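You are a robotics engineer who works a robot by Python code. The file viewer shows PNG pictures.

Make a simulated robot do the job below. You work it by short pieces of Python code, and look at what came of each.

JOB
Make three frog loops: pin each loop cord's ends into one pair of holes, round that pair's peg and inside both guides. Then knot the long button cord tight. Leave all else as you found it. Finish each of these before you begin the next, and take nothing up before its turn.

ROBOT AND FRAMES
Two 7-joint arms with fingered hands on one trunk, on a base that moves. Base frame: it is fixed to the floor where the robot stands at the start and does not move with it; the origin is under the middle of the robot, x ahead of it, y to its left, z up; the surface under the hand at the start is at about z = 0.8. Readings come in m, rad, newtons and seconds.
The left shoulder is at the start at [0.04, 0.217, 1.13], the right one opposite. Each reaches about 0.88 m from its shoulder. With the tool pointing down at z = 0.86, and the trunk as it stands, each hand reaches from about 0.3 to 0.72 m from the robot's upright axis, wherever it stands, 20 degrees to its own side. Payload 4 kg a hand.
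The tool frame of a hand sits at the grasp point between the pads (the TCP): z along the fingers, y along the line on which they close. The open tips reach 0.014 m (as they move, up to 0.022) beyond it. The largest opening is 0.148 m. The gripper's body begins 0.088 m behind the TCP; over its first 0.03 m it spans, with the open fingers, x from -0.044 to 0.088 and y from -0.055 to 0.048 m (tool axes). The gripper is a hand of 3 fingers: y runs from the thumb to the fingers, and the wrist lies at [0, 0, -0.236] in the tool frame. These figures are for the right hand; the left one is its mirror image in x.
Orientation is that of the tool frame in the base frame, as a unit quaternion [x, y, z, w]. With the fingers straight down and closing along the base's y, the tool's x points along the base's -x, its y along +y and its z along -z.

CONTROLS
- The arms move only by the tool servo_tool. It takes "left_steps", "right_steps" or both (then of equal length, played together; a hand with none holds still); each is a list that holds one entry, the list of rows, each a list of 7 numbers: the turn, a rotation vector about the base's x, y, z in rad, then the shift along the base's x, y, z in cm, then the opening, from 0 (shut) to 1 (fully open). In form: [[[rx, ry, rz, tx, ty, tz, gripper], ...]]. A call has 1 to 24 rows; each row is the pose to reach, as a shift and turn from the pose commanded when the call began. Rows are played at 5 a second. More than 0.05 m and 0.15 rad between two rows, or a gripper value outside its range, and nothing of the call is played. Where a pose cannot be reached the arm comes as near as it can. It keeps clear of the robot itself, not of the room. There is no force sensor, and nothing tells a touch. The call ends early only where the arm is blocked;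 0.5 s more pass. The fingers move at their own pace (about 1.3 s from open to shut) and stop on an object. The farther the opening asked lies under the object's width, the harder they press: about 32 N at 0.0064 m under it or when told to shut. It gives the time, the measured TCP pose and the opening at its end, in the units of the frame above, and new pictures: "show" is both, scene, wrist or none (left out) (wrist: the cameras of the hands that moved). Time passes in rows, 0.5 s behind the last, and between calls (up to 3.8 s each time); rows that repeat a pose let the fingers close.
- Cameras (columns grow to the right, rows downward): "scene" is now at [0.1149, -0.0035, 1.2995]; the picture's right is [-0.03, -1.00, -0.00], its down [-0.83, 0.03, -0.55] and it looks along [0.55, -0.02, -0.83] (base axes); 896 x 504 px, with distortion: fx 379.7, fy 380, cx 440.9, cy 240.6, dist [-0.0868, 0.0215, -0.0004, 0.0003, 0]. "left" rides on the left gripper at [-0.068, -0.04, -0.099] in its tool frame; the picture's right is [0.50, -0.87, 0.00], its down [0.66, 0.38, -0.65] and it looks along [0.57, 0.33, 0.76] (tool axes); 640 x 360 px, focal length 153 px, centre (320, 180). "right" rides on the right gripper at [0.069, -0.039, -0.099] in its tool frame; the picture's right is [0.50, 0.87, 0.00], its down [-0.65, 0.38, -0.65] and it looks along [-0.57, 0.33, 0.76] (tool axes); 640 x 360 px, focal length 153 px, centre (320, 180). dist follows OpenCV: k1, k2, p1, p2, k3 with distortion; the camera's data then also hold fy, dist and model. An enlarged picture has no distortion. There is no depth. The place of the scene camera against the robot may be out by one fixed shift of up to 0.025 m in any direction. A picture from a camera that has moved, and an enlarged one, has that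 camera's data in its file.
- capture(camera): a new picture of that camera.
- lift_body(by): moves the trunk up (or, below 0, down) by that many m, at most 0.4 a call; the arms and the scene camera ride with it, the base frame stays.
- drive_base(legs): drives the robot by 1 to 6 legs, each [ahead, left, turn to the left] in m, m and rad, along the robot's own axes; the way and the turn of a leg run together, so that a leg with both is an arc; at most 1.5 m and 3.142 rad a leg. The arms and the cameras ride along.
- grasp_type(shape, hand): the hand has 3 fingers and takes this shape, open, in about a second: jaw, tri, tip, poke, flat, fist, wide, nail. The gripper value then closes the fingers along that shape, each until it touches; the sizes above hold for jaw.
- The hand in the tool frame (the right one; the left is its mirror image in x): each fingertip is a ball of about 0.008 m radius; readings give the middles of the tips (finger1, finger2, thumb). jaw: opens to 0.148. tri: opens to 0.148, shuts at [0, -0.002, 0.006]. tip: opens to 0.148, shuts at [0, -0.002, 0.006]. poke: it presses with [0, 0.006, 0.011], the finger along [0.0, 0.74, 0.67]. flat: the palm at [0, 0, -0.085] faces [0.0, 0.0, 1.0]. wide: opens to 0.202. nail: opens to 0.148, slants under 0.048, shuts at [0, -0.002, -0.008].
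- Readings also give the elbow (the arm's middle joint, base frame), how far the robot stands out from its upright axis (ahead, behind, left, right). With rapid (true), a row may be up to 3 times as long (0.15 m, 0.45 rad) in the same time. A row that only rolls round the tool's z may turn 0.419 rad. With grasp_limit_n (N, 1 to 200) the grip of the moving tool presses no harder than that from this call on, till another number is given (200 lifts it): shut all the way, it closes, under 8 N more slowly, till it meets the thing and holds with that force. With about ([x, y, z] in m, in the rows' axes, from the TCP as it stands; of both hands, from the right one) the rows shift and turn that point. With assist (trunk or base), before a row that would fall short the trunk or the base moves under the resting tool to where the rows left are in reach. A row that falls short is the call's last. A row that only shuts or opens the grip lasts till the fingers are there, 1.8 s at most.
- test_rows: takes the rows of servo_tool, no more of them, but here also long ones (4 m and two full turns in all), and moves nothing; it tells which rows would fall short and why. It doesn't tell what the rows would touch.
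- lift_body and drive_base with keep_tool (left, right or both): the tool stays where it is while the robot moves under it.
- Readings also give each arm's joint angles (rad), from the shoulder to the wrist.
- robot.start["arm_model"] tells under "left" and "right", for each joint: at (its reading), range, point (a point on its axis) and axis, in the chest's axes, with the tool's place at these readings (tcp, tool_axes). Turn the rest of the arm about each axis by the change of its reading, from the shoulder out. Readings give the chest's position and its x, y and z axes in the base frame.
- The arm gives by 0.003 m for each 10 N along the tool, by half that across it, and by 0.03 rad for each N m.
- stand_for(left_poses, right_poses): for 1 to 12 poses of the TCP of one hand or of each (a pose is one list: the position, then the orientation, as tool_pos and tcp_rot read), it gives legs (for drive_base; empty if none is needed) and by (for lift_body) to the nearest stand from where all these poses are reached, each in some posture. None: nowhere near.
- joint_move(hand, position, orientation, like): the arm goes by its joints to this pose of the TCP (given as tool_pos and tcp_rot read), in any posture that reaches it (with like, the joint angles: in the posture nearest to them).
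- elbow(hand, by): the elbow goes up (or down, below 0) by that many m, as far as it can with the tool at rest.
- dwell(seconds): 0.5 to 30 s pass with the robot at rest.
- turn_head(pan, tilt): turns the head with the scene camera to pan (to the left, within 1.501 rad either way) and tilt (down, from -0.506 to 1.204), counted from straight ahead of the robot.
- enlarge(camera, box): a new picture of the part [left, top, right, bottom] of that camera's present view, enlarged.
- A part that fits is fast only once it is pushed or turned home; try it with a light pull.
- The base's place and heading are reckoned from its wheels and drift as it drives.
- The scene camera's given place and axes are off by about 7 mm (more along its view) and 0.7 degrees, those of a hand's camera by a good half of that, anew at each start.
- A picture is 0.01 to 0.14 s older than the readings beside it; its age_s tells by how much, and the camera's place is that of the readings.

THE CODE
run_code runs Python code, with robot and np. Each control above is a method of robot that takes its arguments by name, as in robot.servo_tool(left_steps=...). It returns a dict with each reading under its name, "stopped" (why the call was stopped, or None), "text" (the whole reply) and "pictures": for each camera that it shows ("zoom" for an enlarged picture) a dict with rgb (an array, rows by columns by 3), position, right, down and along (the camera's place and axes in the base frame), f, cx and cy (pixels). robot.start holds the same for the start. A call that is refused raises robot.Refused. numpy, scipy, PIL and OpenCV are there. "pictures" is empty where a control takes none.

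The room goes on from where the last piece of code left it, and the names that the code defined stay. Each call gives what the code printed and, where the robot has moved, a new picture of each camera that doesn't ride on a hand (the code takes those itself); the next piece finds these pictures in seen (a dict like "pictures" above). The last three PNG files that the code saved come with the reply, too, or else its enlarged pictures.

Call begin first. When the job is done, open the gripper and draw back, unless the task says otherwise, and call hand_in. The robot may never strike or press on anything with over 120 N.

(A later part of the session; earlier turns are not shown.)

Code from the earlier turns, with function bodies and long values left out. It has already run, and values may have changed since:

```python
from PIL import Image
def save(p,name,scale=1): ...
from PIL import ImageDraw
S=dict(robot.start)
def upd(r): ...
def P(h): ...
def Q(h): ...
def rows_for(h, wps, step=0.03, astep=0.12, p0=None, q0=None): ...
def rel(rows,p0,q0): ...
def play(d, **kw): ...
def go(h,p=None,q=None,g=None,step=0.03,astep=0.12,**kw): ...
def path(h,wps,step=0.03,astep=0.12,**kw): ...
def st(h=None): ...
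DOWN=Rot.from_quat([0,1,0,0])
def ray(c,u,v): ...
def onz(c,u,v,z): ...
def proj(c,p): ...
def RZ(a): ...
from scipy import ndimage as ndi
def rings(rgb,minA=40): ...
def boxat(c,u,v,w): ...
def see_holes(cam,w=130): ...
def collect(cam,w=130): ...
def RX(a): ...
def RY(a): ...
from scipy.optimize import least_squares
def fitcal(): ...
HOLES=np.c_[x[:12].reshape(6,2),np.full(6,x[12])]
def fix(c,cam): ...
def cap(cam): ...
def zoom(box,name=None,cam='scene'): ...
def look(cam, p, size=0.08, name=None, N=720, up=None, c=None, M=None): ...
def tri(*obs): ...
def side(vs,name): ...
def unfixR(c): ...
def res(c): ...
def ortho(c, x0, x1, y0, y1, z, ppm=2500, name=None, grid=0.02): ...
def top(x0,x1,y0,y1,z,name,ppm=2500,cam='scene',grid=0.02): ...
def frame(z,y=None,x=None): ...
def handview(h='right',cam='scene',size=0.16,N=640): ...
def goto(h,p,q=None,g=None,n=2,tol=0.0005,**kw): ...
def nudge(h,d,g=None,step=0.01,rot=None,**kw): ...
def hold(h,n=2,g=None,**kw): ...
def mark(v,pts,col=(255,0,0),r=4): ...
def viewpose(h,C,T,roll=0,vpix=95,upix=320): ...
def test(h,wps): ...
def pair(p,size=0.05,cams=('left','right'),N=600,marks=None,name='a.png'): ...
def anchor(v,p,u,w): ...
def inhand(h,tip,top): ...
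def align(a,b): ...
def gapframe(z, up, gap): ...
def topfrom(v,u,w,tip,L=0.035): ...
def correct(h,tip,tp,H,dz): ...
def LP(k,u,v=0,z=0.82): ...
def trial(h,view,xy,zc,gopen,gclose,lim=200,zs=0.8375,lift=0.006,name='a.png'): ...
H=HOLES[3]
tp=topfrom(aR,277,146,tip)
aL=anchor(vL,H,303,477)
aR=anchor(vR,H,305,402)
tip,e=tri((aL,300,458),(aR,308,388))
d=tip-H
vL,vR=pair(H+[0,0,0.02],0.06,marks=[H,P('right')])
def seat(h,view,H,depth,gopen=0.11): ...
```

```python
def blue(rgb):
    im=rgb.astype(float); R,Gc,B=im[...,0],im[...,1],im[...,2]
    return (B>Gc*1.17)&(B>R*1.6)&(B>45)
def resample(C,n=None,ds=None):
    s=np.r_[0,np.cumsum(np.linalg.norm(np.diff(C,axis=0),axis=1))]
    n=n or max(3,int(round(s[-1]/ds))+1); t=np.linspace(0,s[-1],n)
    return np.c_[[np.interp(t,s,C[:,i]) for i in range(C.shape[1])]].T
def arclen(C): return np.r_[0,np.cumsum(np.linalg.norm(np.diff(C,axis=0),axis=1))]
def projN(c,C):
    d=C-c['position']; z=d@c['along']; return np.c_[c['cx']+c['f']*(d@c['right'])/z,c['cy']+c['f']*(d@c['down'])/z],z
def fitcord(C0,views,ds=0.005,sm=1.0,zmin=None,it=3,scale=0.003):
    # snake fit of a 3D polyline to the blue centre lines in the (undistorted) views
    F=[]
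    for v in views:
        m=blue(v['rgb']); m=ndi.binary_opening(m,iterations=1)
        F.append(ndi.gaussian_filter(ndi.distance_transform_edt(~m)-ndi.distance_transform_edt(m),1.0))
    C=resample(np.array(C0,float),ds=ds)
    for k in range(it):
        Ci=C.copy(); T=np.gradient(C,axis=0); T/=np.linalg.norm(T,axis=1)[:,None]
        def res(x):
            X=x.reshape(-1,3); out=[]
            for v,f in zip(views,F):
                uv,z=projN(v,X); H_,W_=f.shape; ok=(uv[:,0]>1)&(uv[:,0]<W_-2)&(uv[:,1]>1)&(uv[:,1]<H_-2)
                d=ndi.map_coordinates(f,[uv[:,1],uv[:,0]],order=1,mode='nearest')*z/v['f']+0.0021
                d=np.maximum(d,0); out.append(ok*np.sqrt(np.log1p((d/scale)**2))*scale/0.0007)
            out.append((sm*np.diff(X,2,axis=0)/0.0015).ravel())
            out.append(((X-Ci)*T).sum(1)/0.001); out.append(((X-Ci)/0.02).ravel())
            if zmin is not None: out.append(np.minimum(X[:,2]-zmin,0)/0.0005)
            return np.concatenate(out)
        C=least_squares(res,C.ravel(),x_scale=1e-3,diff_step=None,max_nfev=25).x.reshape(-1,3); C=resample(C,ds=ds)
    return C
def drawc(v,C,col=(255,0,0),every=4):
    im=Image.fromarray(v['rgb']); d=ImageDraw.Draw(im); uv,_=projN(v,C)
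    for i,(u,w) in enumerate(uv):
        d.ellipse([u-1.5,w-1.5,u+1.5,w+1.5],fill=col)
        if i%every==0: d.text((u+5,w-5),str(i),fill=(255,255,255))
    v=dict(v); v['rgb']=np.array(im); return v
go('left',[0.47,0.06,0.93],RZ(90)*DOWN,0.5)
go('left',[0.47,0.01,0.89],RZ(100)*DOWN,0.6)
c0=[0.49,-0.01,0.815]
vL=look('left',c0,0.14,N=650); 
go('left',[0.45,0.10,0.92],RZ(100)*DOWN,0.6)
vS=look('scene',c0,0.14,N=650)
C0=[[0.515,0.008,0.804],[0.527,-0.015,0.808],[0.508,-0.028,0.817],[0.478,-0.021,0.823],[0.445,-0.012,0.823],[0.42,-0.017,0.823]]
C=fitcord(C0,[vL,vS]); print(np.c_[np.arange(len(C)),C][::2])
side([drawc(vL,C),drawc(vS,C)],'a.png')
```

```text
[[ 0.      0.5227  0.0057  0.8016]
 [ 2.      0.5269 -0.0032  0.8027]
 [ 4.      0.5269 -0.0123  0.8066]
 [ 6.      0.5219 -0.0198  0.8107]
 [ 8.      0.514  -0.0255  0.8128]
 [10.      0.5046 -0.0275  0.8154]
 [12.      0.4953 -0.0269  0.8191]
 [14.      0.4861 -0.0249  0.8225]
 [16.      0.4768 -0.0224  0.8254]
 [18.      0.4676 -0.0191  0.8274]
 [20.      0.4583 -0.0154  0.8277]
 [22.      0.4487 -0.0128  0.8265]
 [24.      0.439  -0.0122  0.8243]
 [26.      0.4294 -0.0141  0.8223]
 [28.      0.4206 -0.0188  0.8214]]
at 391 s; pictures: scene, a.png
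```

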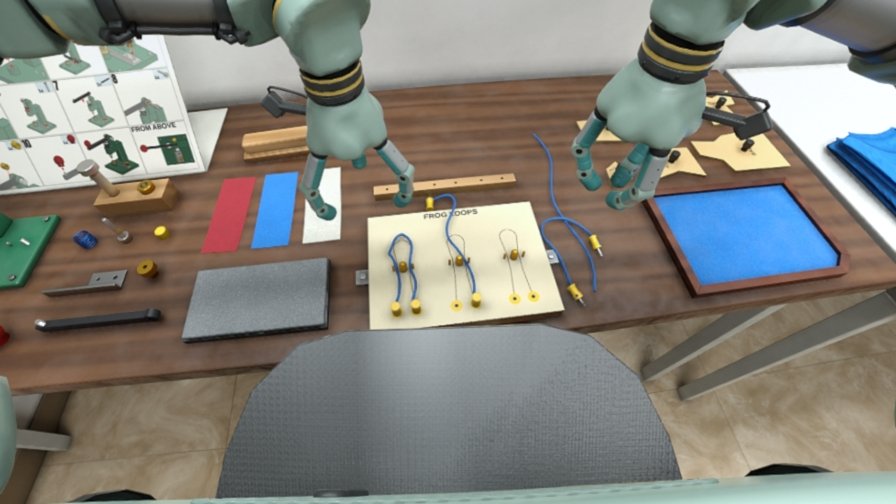

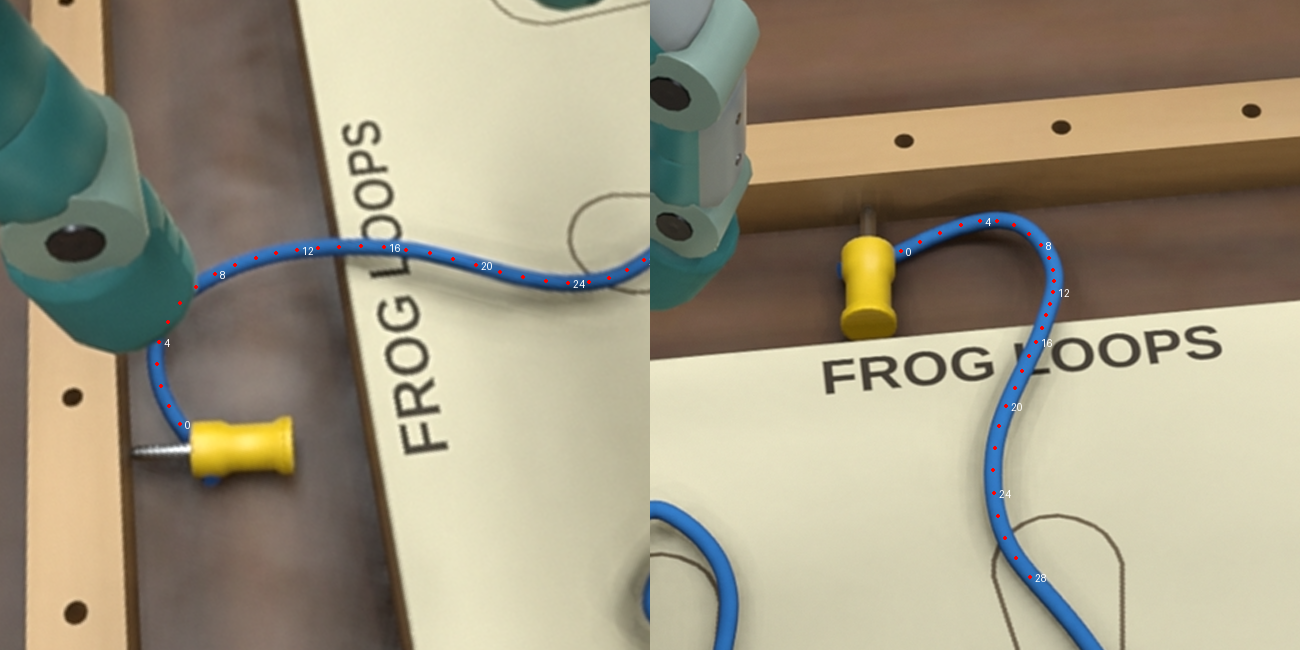

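```python
go('left',[0.50,-0.01,0.89],RZ(85)*DOWN,0.115)
goto('left',[0.509,-0.028,0.85],RZ(85)*DOWN,0.115,n=1); st('left')
nudge('left',[0,0,0.8252-P('left')[2]],step=0.005); st('left')
c0=[0.509,-0.028,0.815]
v1=look('left',c0,0.08,N=500)
hold('left',5,0.0,grasp_limit_n=6); st('left'); print(S['left_fingertips'])
nudge('left',[0,0,0.02],step=0.005)
v2=look('scene',c0,0.12,N=500)
side([v1,v2],'a.png')
```

```text
left [ 0.5089 -0.0278  0.8506] [-0.677  0.736  0.     0.002] w 0.016 j [1.679, 0.105, -1.847, 1.45, -1.901, 1.578, 0.764] el [0.4041, 0.2245, 1.1528]
t 394.4
left [ 0.5083 -0.0275  0.8243] [-0.677  0.736  0.     0.001] w 0.016 j [1.634, 0.103, -1.864, 1.442, -1.927, 1.541, 0.78] el [0.4063, 0.2257, 1.1331]
t 396.2
left [ 0.508  -0.0275  0.8238] [-0.677  0.736  0.     0.002] w 0.0 j [1.634, 0.103, -1.864, 1.442, -1.929, 1.541, 0.782] el [0.4057, 0.2226, 1.1346]
t 397.8
[[-0.0068, 0.0035, 0.0079], [0.0053, 0.004, 0.0082], [0.0, -0.0027, 0.0065]]
at 399 s; pictures: scene, a.png
```

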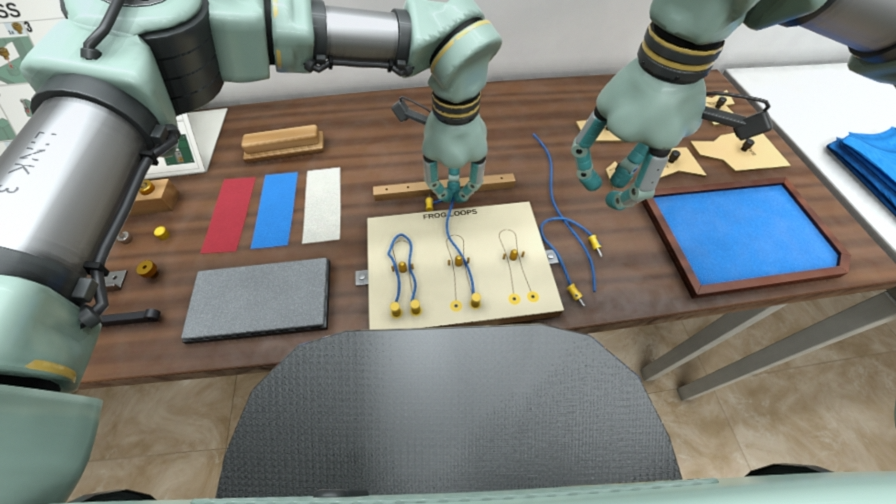

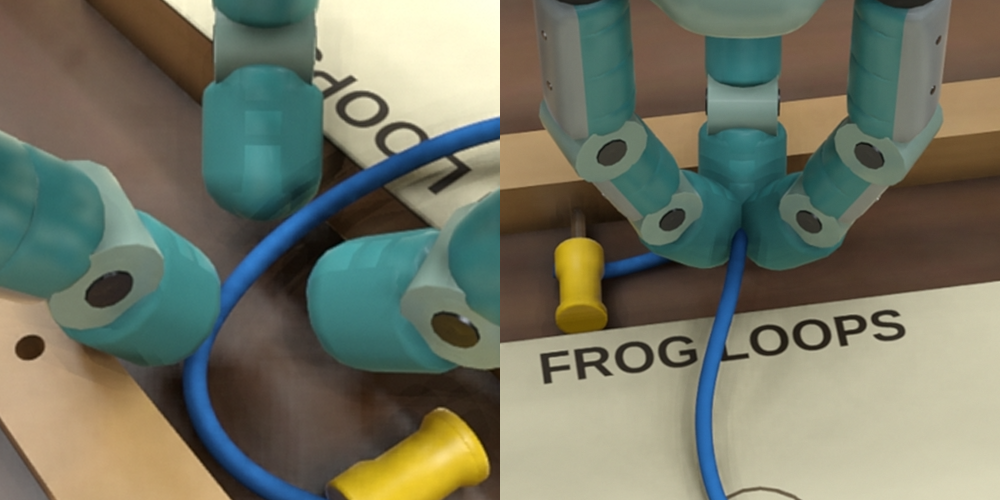

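```python
path('left',[([0.505,-0.01,0.87],None,0),([0.485,-0.005,0.91],None,0),([0.435,-0.03,0.97],None,0)],step=0.008); st('left')
robot.dwell(seconds=1.5)
hold('right',2,0.3)
p,q=viewpose('right',[0.42,-0.27,0.90],[0.435,-0.02,0.90],60)
p2=p.copy(); print(p,q.apply([0,0,1]))
q=gapframe([0.1,0.9,-0.42],[0,0,1],210); p=np.array([0.42,-0.14,0.95])
go('right',p,q,0.3); st('right')
vR,vS=pair([0.435,-0.025,0.915],0.14,cams=('right','scene'),N=650)
```

```text
left [ 0.4354 -0.0305  0.9704] [-0.677  0.736  0.     0.002] w 0.0 j [1.904, 0.157, -1.716, 1.726, -1.794, 1.728, 0.909] el [0.3873, 0.2423, 1.235]
t 404.0
[ 0.471  -0.1654  0.9255] [-0.1195  0.9878 -0.1002]
right [ 0.42   -0.1399  0.9511] [ 0.7033 -0.4602 -0.2451 -0.4832] w 0.044 j [0.745, 1.086, -0.745, 2.089, -1.367, 1.051, -0.077] el [0.1847, -0.532, 0.9982]
t 411.3
at 412 s; pictures: scene, a.png
```

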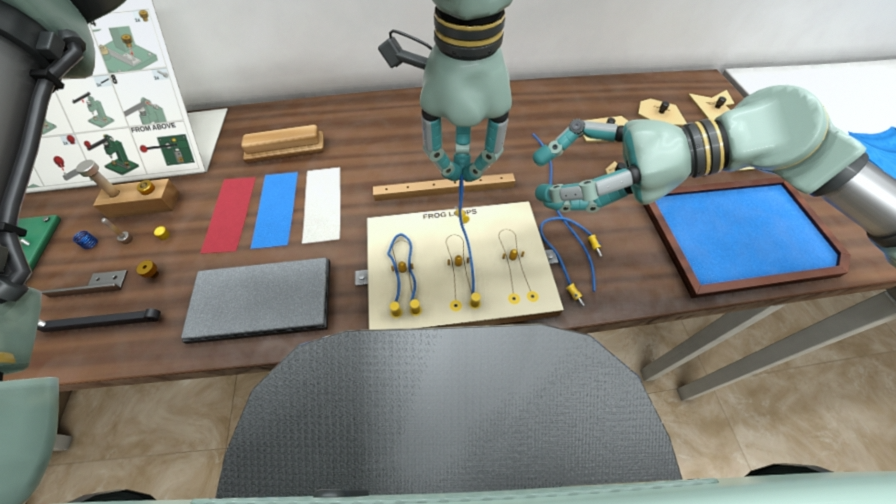

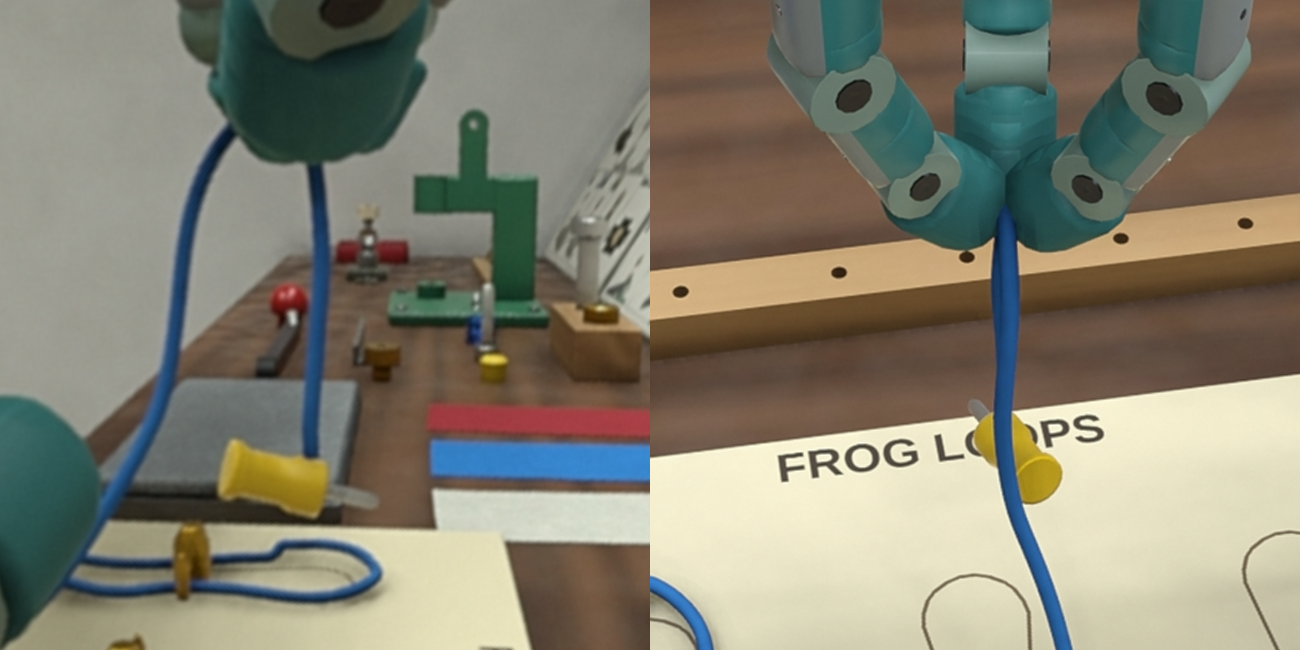

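```python
go('left',P('left'),RZ(150)*DOWN,astep=0.08); robot.dwell(seconds=2); st('left')
vR,vS=pair([0.435,-0.025,0.915],0.14,cams=('right','scene'),N=650)
```

```text
left [ 0.4352 -0.029   0.971 ] [ 0.9651 -0.262   0.      0.001 ] w 0.0 j [1.852, 0.171, -1.648, 1.724, -1.871, 1.812, 2.005] el [0.3918, 0.2487, 1.2195]
t 415.3
at 417 s; pictures: scene, a.png
```

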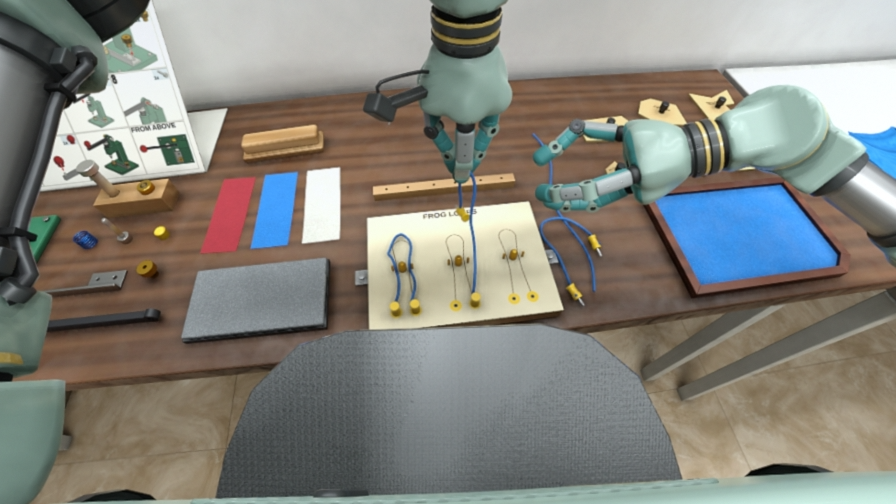

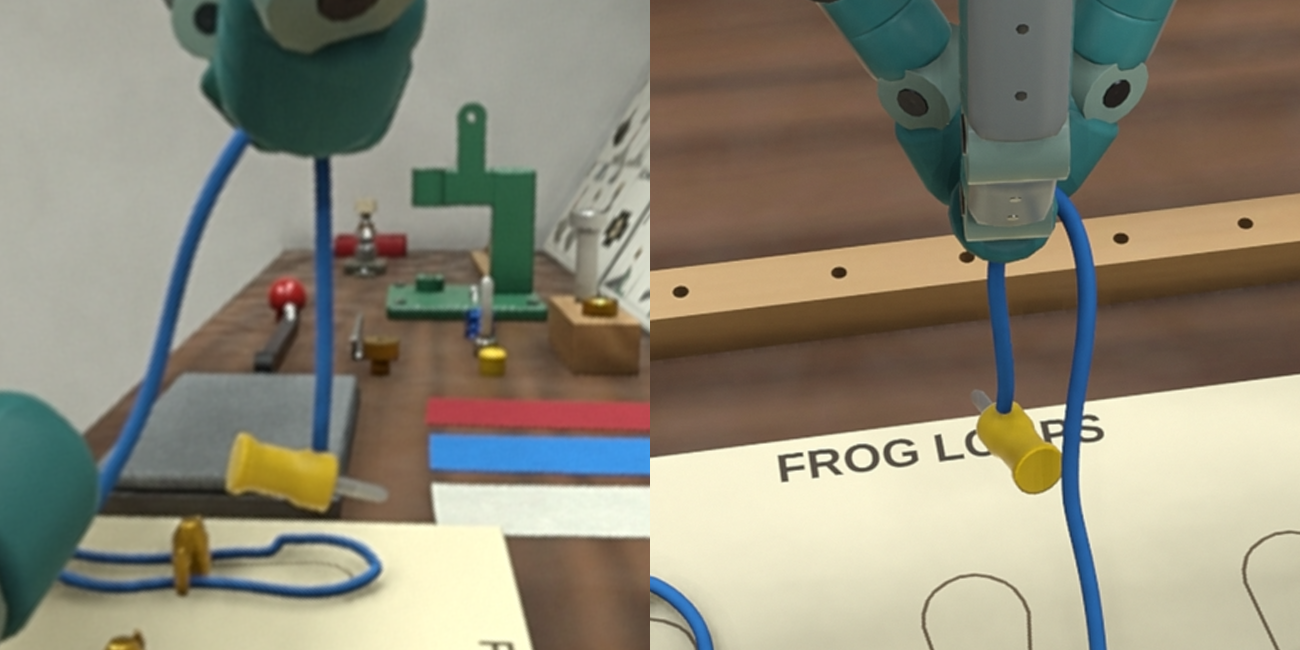

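```python
go('left',P('left')+[0,0,0.005],RZ(70)*DOWN,astep=0.1); robot.dwell(seconds=2)
vR,vS=pair([0.437,-0.03,0.90],0.07,cams=('right','scene'),N=650)
```

```text
at 423 s; pictures: scene, a.png
```

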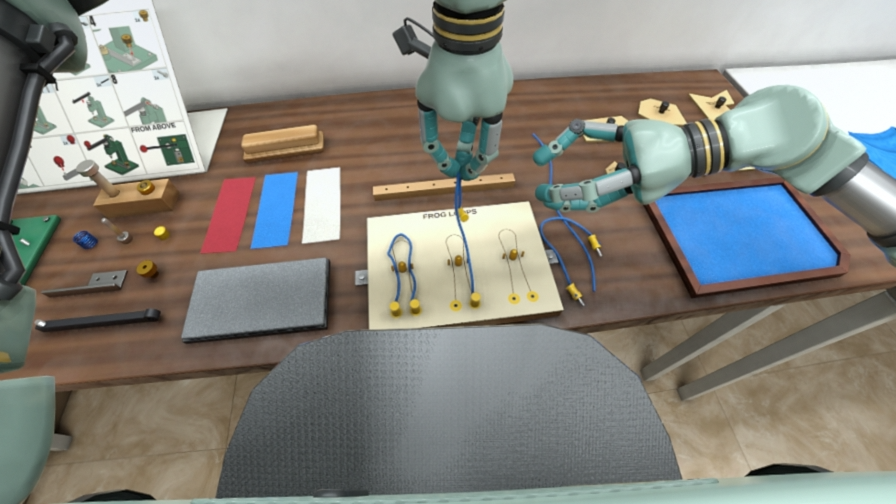

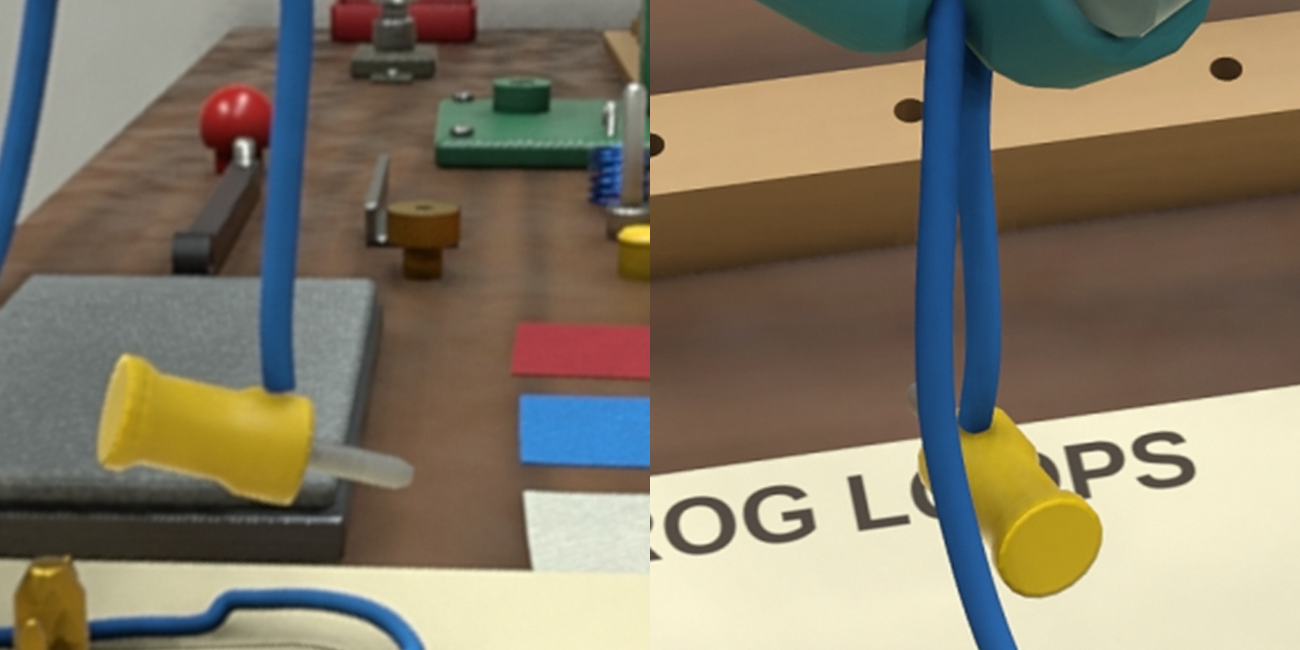

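```python
tp,e=tri((vR,113,410),(vS,400,548)); at,e2=tri((vR,279,390),(vS,326,425)); print(tp,e,at,e2)
piv=at+[-0.0015,-0.001,-0.006]; d=(piv-tp); print(d,np.linalg.norm(d),np.degrees(np.arctan2(d[1],d[0])))
qp=gapframe([0.0,0.9,-0.40],[0,0,1],210)
hold('right',3,0.2); print(S['right_fingertips'])
f2=np.array([-0.0212,0.0122,0.0055])   # centre of finger 2's rounded end
b0=np.array([at[0]+0.0135,at[1]-0.022,at[2]-0.0095])
print(test('right',[(b0+[0,-0.04,0.01]-qp.apply(f2),qp,.2),(b0-qp.apply(f2),qp,.2)])[:100])
path('right',[(b0+[0,-0.04,0.01]-qp.apply(f2),qp,.2)],step=0.02)
goto('right',b0-qp.apply(f2),qp,n=1,step=0.01); st('right')
vR,vS=pair([0.44,-0.03,0.90],0.08,cams=('right','scene'),N=650,marks=[b0,at])
```

```text
[ 0.4142 -0.0356  0.8906] [0.7, 0.7] [ 0.431  -0.0292  0.8917] [0.9, 0.9]
[ 0.0154  0.0054 -0.005 ] 0.017041076277020263 19.236325003798214
[[0.0198, 0.0104, 0.006], [-0.0204, 0.0119, 0.0063], [0.0006, -0.0231, 0.0056]]
every row is in reach
right fingertips at the last pose, as now bent (base frame): [[0.467, -0.066, 
right [ 0.4657 -0.06    0.8739] [ 0.727 -0.419 -0.272 -0.471] w 0.0294 j [0.799, 0.777, -0.911, 1.803, -1.48, 1.115, -0.258] el [0.2544, -0.4572, 0.9402]
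t 429.0
at 430 s; pictures: scene, a.png
```

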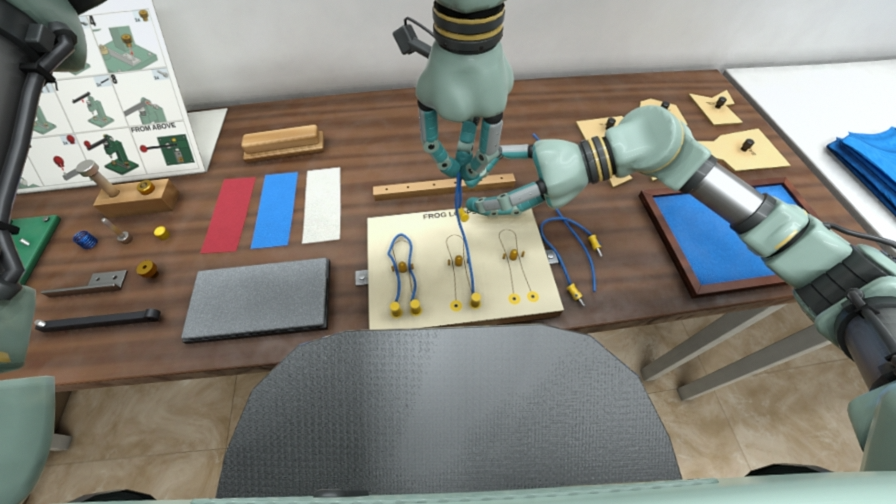

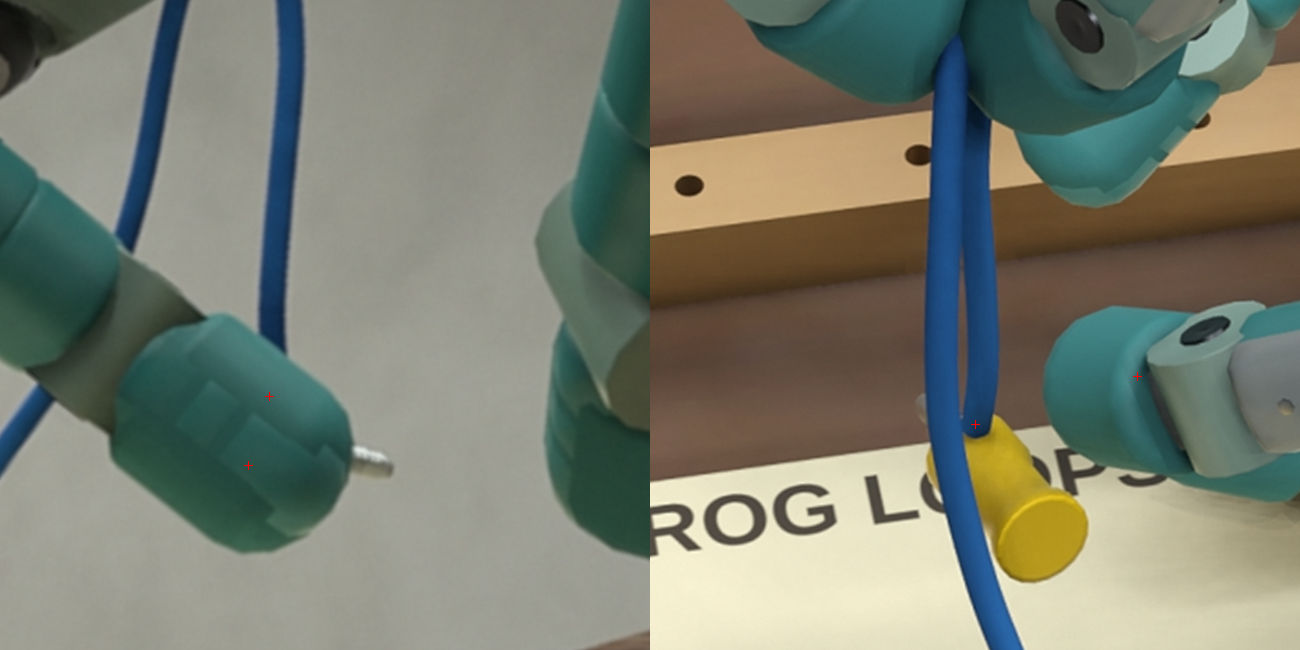

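```python
qp=gapframe([-0.45,0.8,-0.36],[0,0,1],210)
b0=np.array([at[0]+0.0150,at[1]-0.020,at[2]-0.010])
goto('right',b0-qp.apply(f2),qp,n=1,step=0.01); st('right')
v0=look('scene',at,0.09,N=450)
nudge('right',[0,0.020,0],step=0.0015); v1=look('scene',at,0.09,N=450)
nudge('right',[0,0.008,0],step=0.001); v2=look('scene',at,0.09,N=450)
side([v0,v1,v2],'a.png')
```

```text
right [ 0.4705 -0.0461  0.8732] [ 0.7974 -0.2171 -0.3982 -0.3982] w 0.0294 j [1.061, 0.531, -1.129, 1.262, -1.396, 1.775, -1.021] el [0.3337, -0.3792, 0.9712]
t 432.0
at 439 s; pictures: scene, a.png
```

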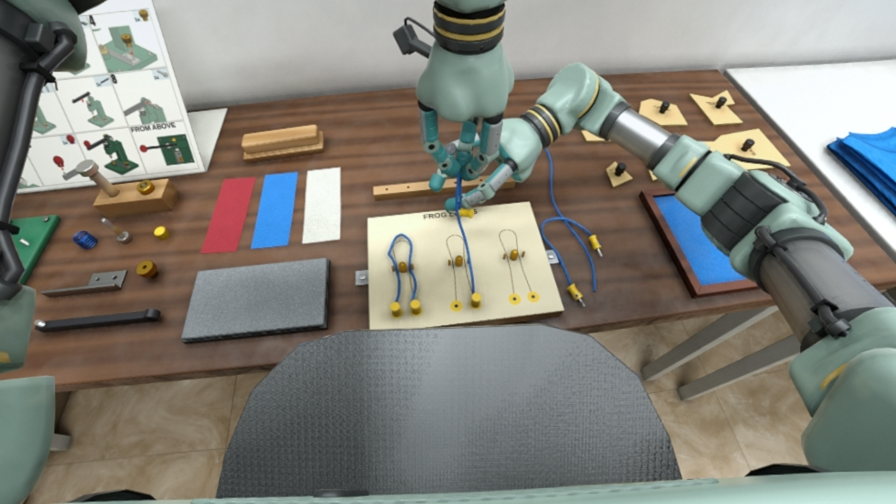

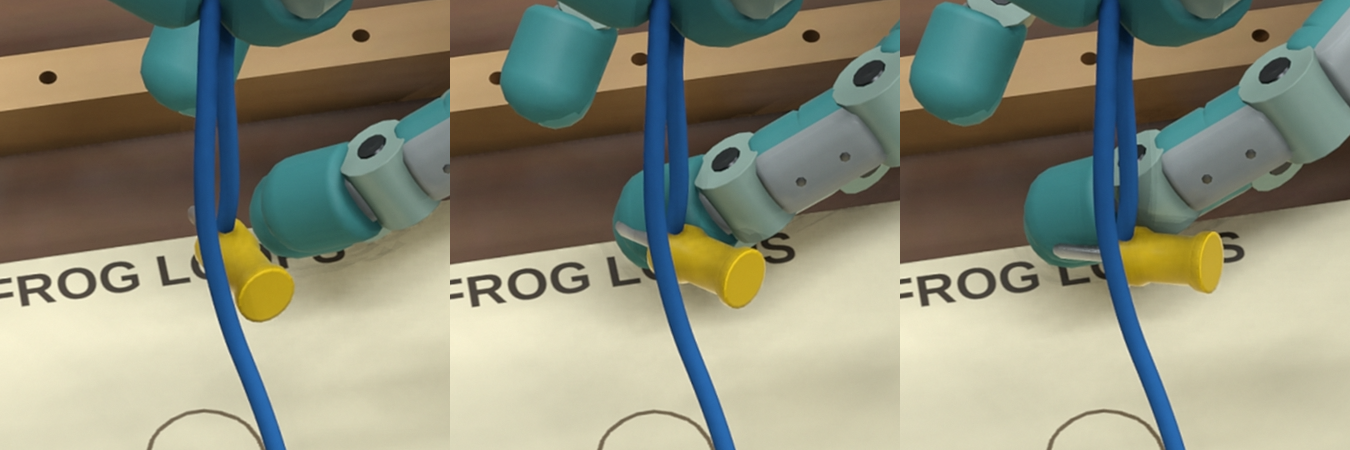

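```python
nudge('right',[0.02,0,0],step=0.004)
nudge('right',[0.0,-0.08,0.02],step=0.015)
nudge('left',[0.014,0,0],step=0.002)
go('right',[0.44,-0.12,0.925],gapframe([0.1,0.9,-0.42],[0,0,1],210),0.3)
robot.dwell(seconds=1.5)
vR,vS=pair([0.445,-0.033,0.89],0.07,cams=('right','scene'),N=650)
```

```text
at 451 s; pictures: scene, a.png
```

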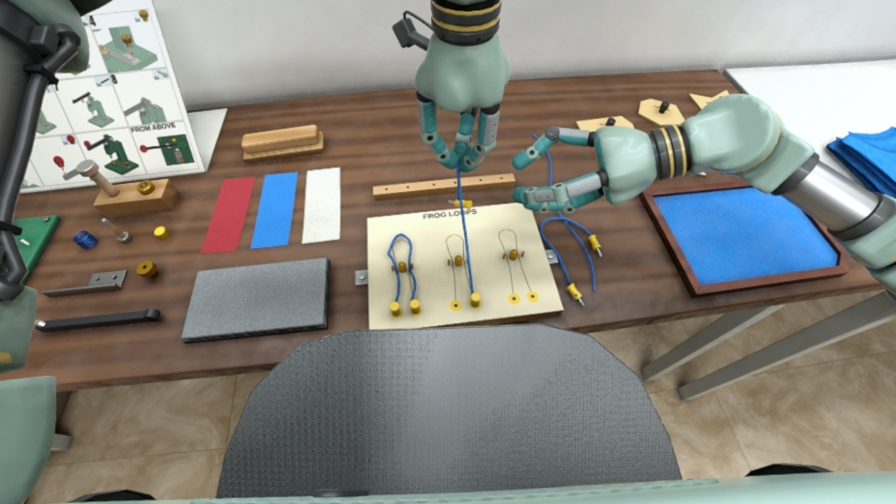

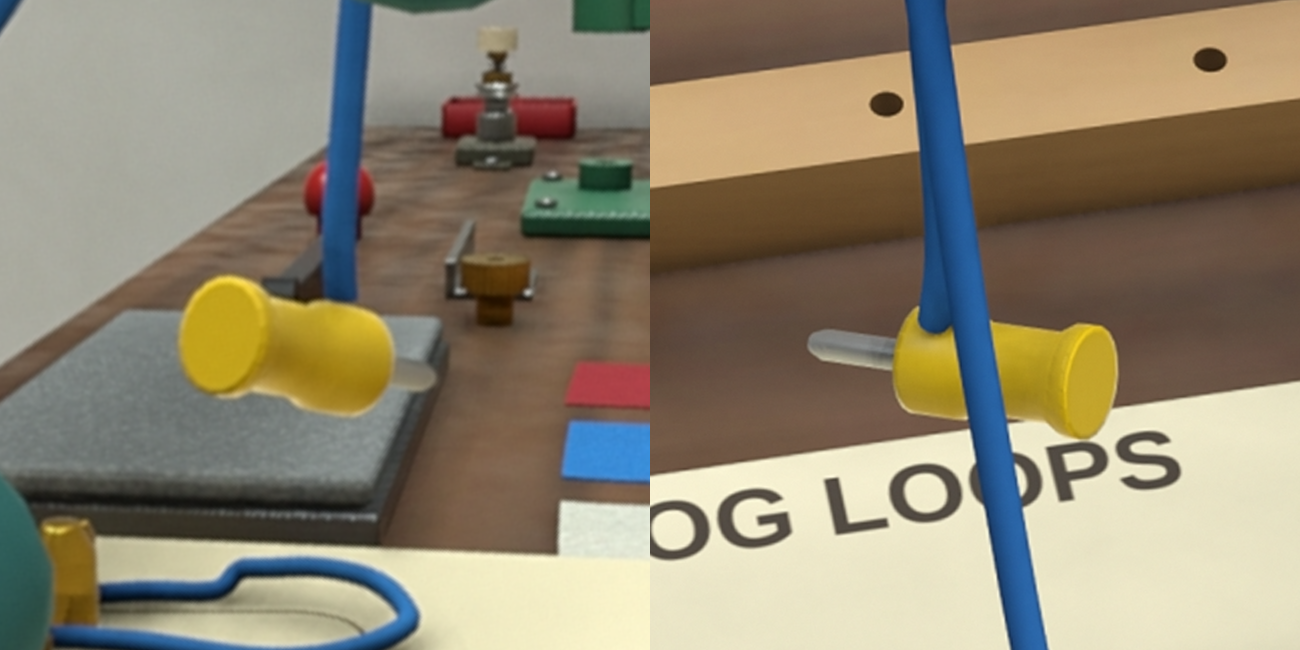

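```python
tp,e=tri((vR,219,335),(vS,441,380)); ti,e2=tri((vR,431,379),(vS,161,343)); print(tp,e,ti,e2,np.linalg.norm(tp-ti))
def plan_grab(tp,ti,tilt=24):
    d=(ti-tp)/np.linalg.norm(ti-tp); w=tp+d*0.0075
    dh=np.array([d[0],d[1],0]); dh/=np.linalg.norm(dh)
    d2=dh*np.cos(np.radians(tilt))+np.array([0,0,-np.sin(np.radians(tilt))])
    print('axis',d)
    return w,d2,gapframe(d2,[0,0,1],210),w-d2*0.006
w,d2,qg,pg=plan_grab(tp,ti)
print(test('right',[(pg-d2*0.05,qg,0.14),(pg,qg,0.14)])[:100])
go('right',pg-d2*0.06,qg,0.14,step=0.02)
goto('right',pg-d2*0.03,qg,0.14,step=0.015,n=1); st('right')
nudge('right',pg-P('right'),step=0.005); st('right')
vR,vS=pair(w,0.08,cams=('right','scene'),N=650,marks=[w,P('right')+Q('right').apply([0,0,0.006])])
```

```text
[ 0.4362 -0.0444  0.8905] [0.4, 0.4] [ 0.4531 -0.0155  0.8803] [0.6, 0.6] 0.035068934870171584
axis [ 0.4834  0.8253 -0.2918]
every row is in reach
right fingertips at the last pose, as now bent (base frame): [[0.435, -0.05, 0
right [ 0.4238 -0.0656  0.9023] [-0.5918  0.5948  0.136   0.5268] w 0.0194 j [0.583, 0.915, -0.845, 2.405, -2.501, 0.853, 1.056] el [0.1905, -0.4899, 0.9341]
t 454.5
right [ 0.4366 -0.0453  0.892 ] [-0.5909  0.5959  0.139   0.5259] w 0.0194 j [0.607, 0.838, -0.89, 2.353, -2.553, 0.873, 1.061] el [0.2036, -0.4732, 0.9176]
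t 456.2
at 456 s; pictures: scene, a.png
```

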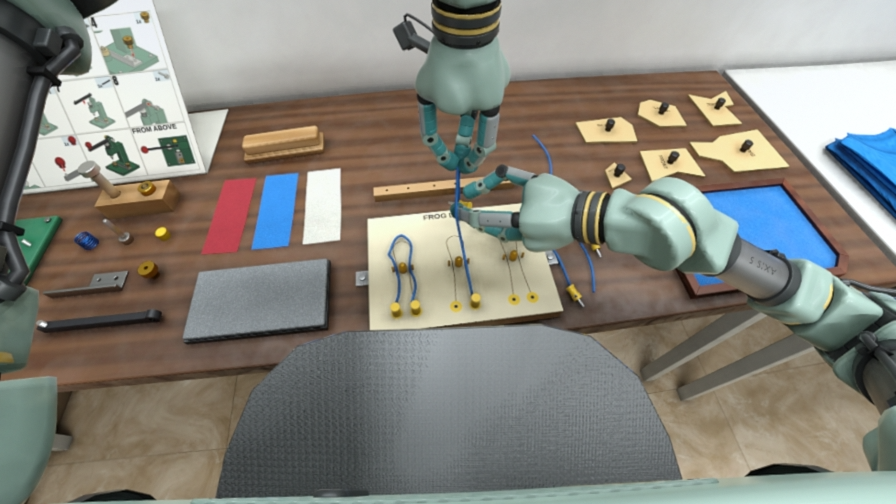

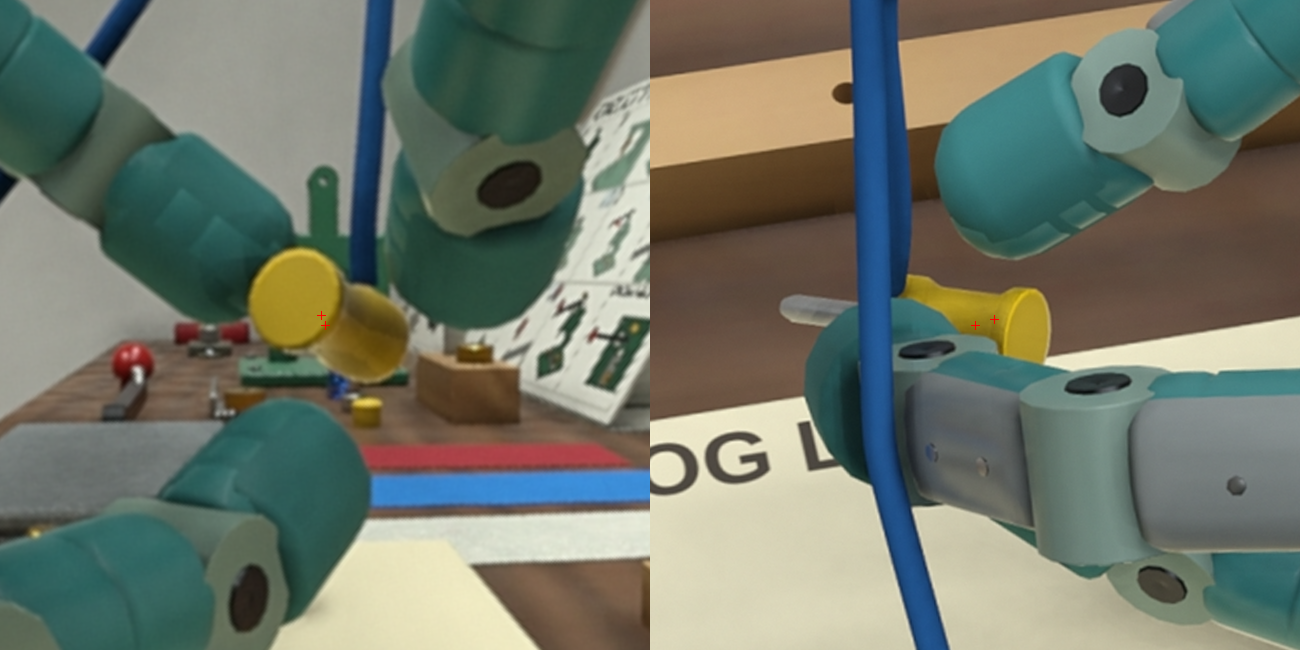

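```python
nudge('right',d2*0.0015)
hold('right',4,0.0,grasp_limit_n=12); st('right'); print(S['right_fingertips'])
v1=look('right',w,0.08,N=500)
path('left',[([0.455,-0.005,0.945],None,0),([0.46,0.013,0.918],None,0)],step=0.008)
hold('left',4,0.2)
nudge('left',[0.0,0.03,0.05],step=0.015)
v2=look('scene',[0.42,-0.01,0.85],0.2,N=500)
side([v1,v2],'a.png')
```

```text
right [ 0.4372 -0.0438  0.8917] [-0.5912  0.5952  0.139   0.5262] w 0.0 j [0.609, 0.831, -0.892, 2.349, -2.559, 0.878, 1.061] el [0.2122, -0.4736, 0.9169]
t 458.3
[[0.0068, 0.0045, 0.0059], [-0.0084, 0.0049, 0.0078], [0.0001, -0.0065, 0.0061]]
at 464 s; pictures: scene, a.png
```

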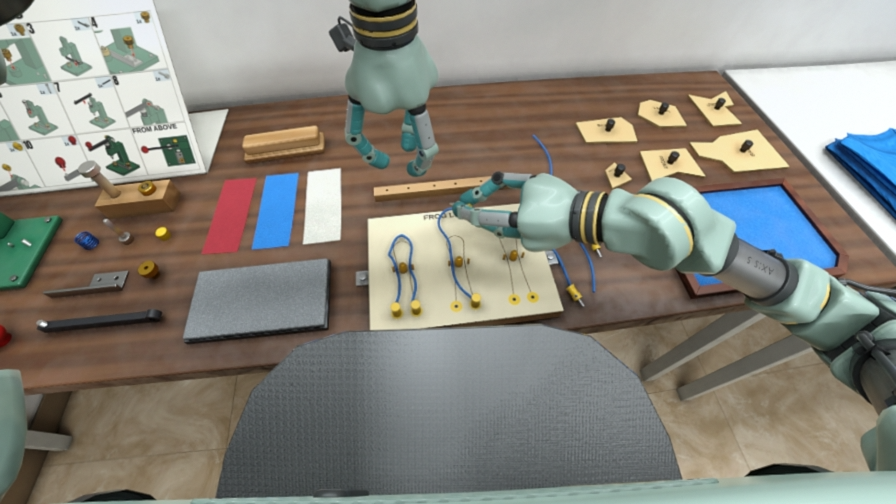

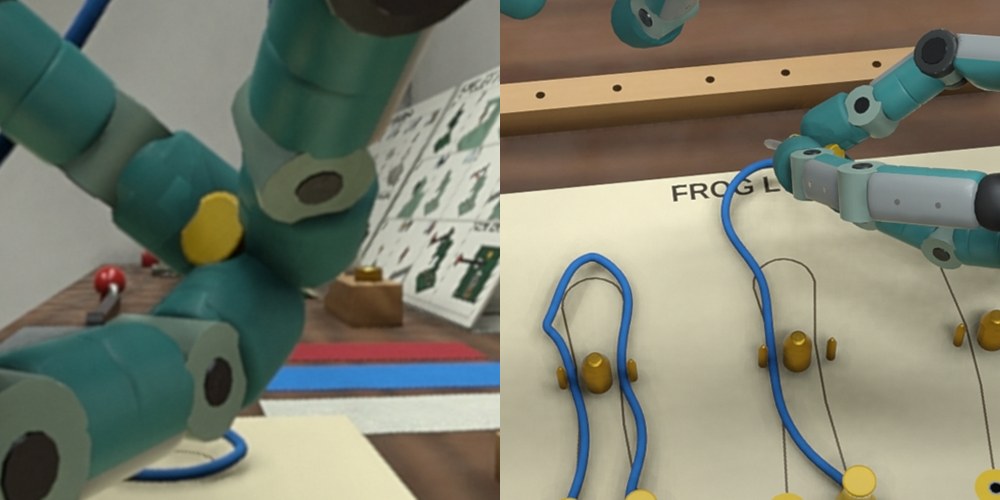

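```python
H=HOLES[2]; qa=RZ(60)*DOWN
hold('left',2,0.0)
pV,qV=viewpose('left',[0.385,0.235,0.885],H+[0,0,.01],-10)
path('left',[(pV+[0.02,0.04,.06],qV,0),(pV,qV,0)]); st('left')
path('right',[([0.44,-0.045,0.93],None,0),([0.45,-0.04,0.96],qa,0),(LP(1,0.165,-0.008,1.012),qa,0)],step=0.012,astep=0.1); st('right')
vL,vS=pair(LP(1,0.08,0,0.87),0.26,cams=('left','scene'),N=650)
```

```text
left [0.3642 0.1106 0.9196] [ 0.7036 -0.4528  0.1599  0.5237] w 0.0 j [1.203, 1.063, -1.443, 1.988, -0.976, 1.093, 0.586] el [0.2316, 0.5215, 1.0545]
t 469.9
right [ 0.4856 -0.0254  1.013 ] [-0.5    0.866  0.     0.002] w 0.0 j [1.707, 0.264, -1.354, 1.593, -2.265, 2.283, 1.056] el [0.3967, -0.2816, 1.1806]
t 475.8
at 476 s; pictures: scene, a.png
```

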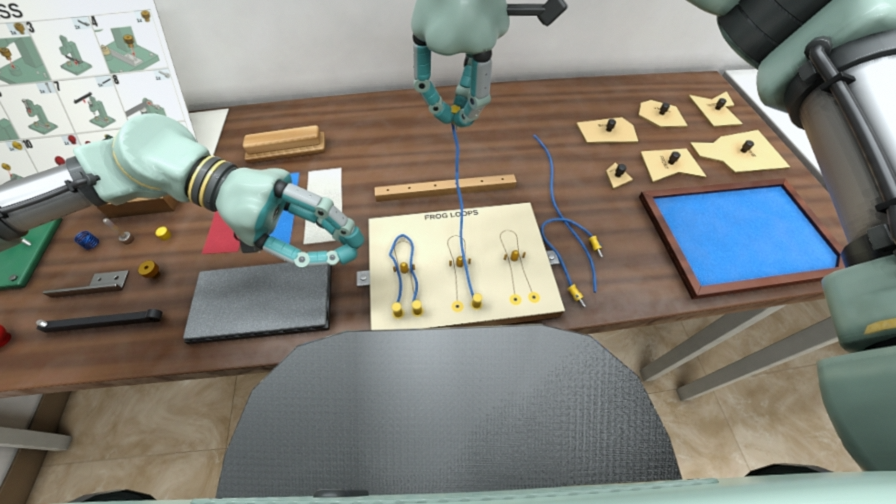

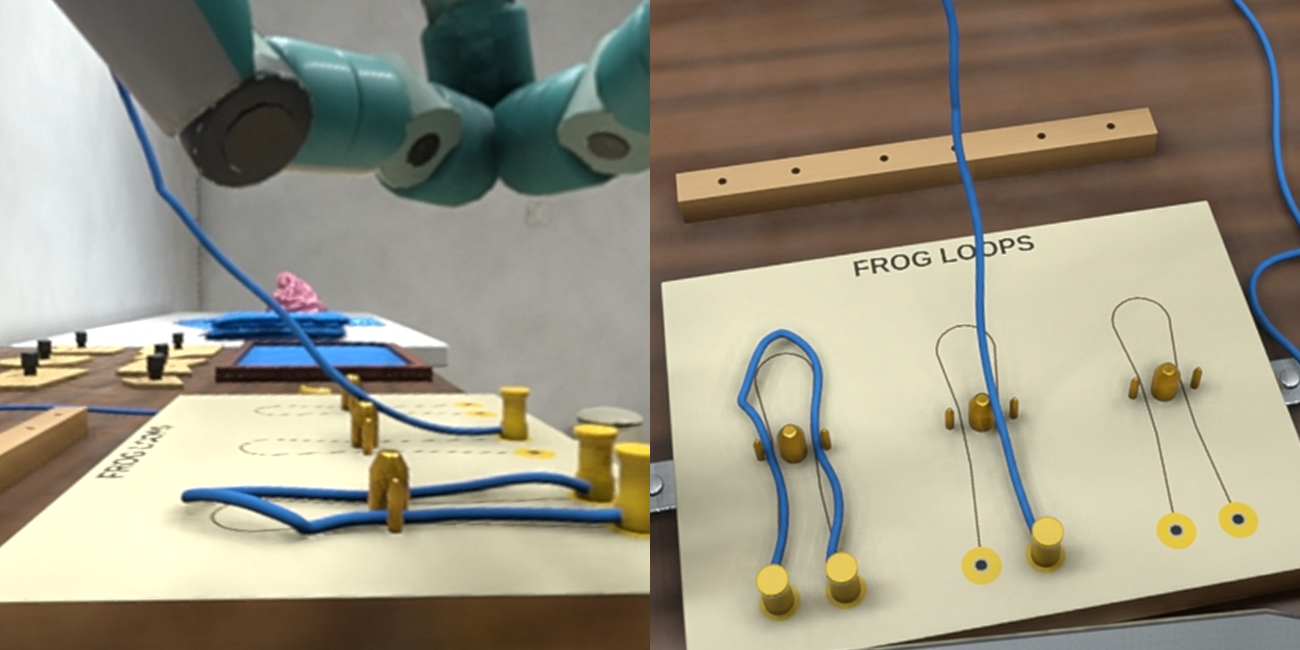

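```python
path('right',[(LP(1,0.168,-0.018,1.010),qa,0),(LP(1,0.205,-0.016,0.95),qa,0),(LP(1,0.215,-0.012,0.90),qa,0)],step=0.008)
v1=look('scene',LP(1,0.09,0,0.83),0.24,N=600)
path('right',[(LP(1,0.20,0.012,0.885),qa,0),(LP(1,0.15,0.022,0.885),qa,0),(LP(1,0.09,0.018,0.89),qa,0),(LP(1,0.03,0.013,0.885),qa,0)],step=0.008)
goto('right',H+[0,0,0.0415],qa,step=0.008,n=1); st('right')
v2=look('left',LP(1,0.07,0,0.83),0.2,N=600)
side([v1,v2],'b.png')
vL,vR=pair(H+[0,0,0.02],0.06,marks=[H,P('right')])
```

```text
right [ 0.3218 -0.0223  0.8604] [-0.4993  0.8665  0.001   0.    ] w 0.0 j [1.325, 0.271, -1.403, 2.26, -2.512, 2.257, 1.665] el [0.3876, -0.2876, 1.0387]
t 488.9
at 489 s; pictures: scene, b.png, a.png
```

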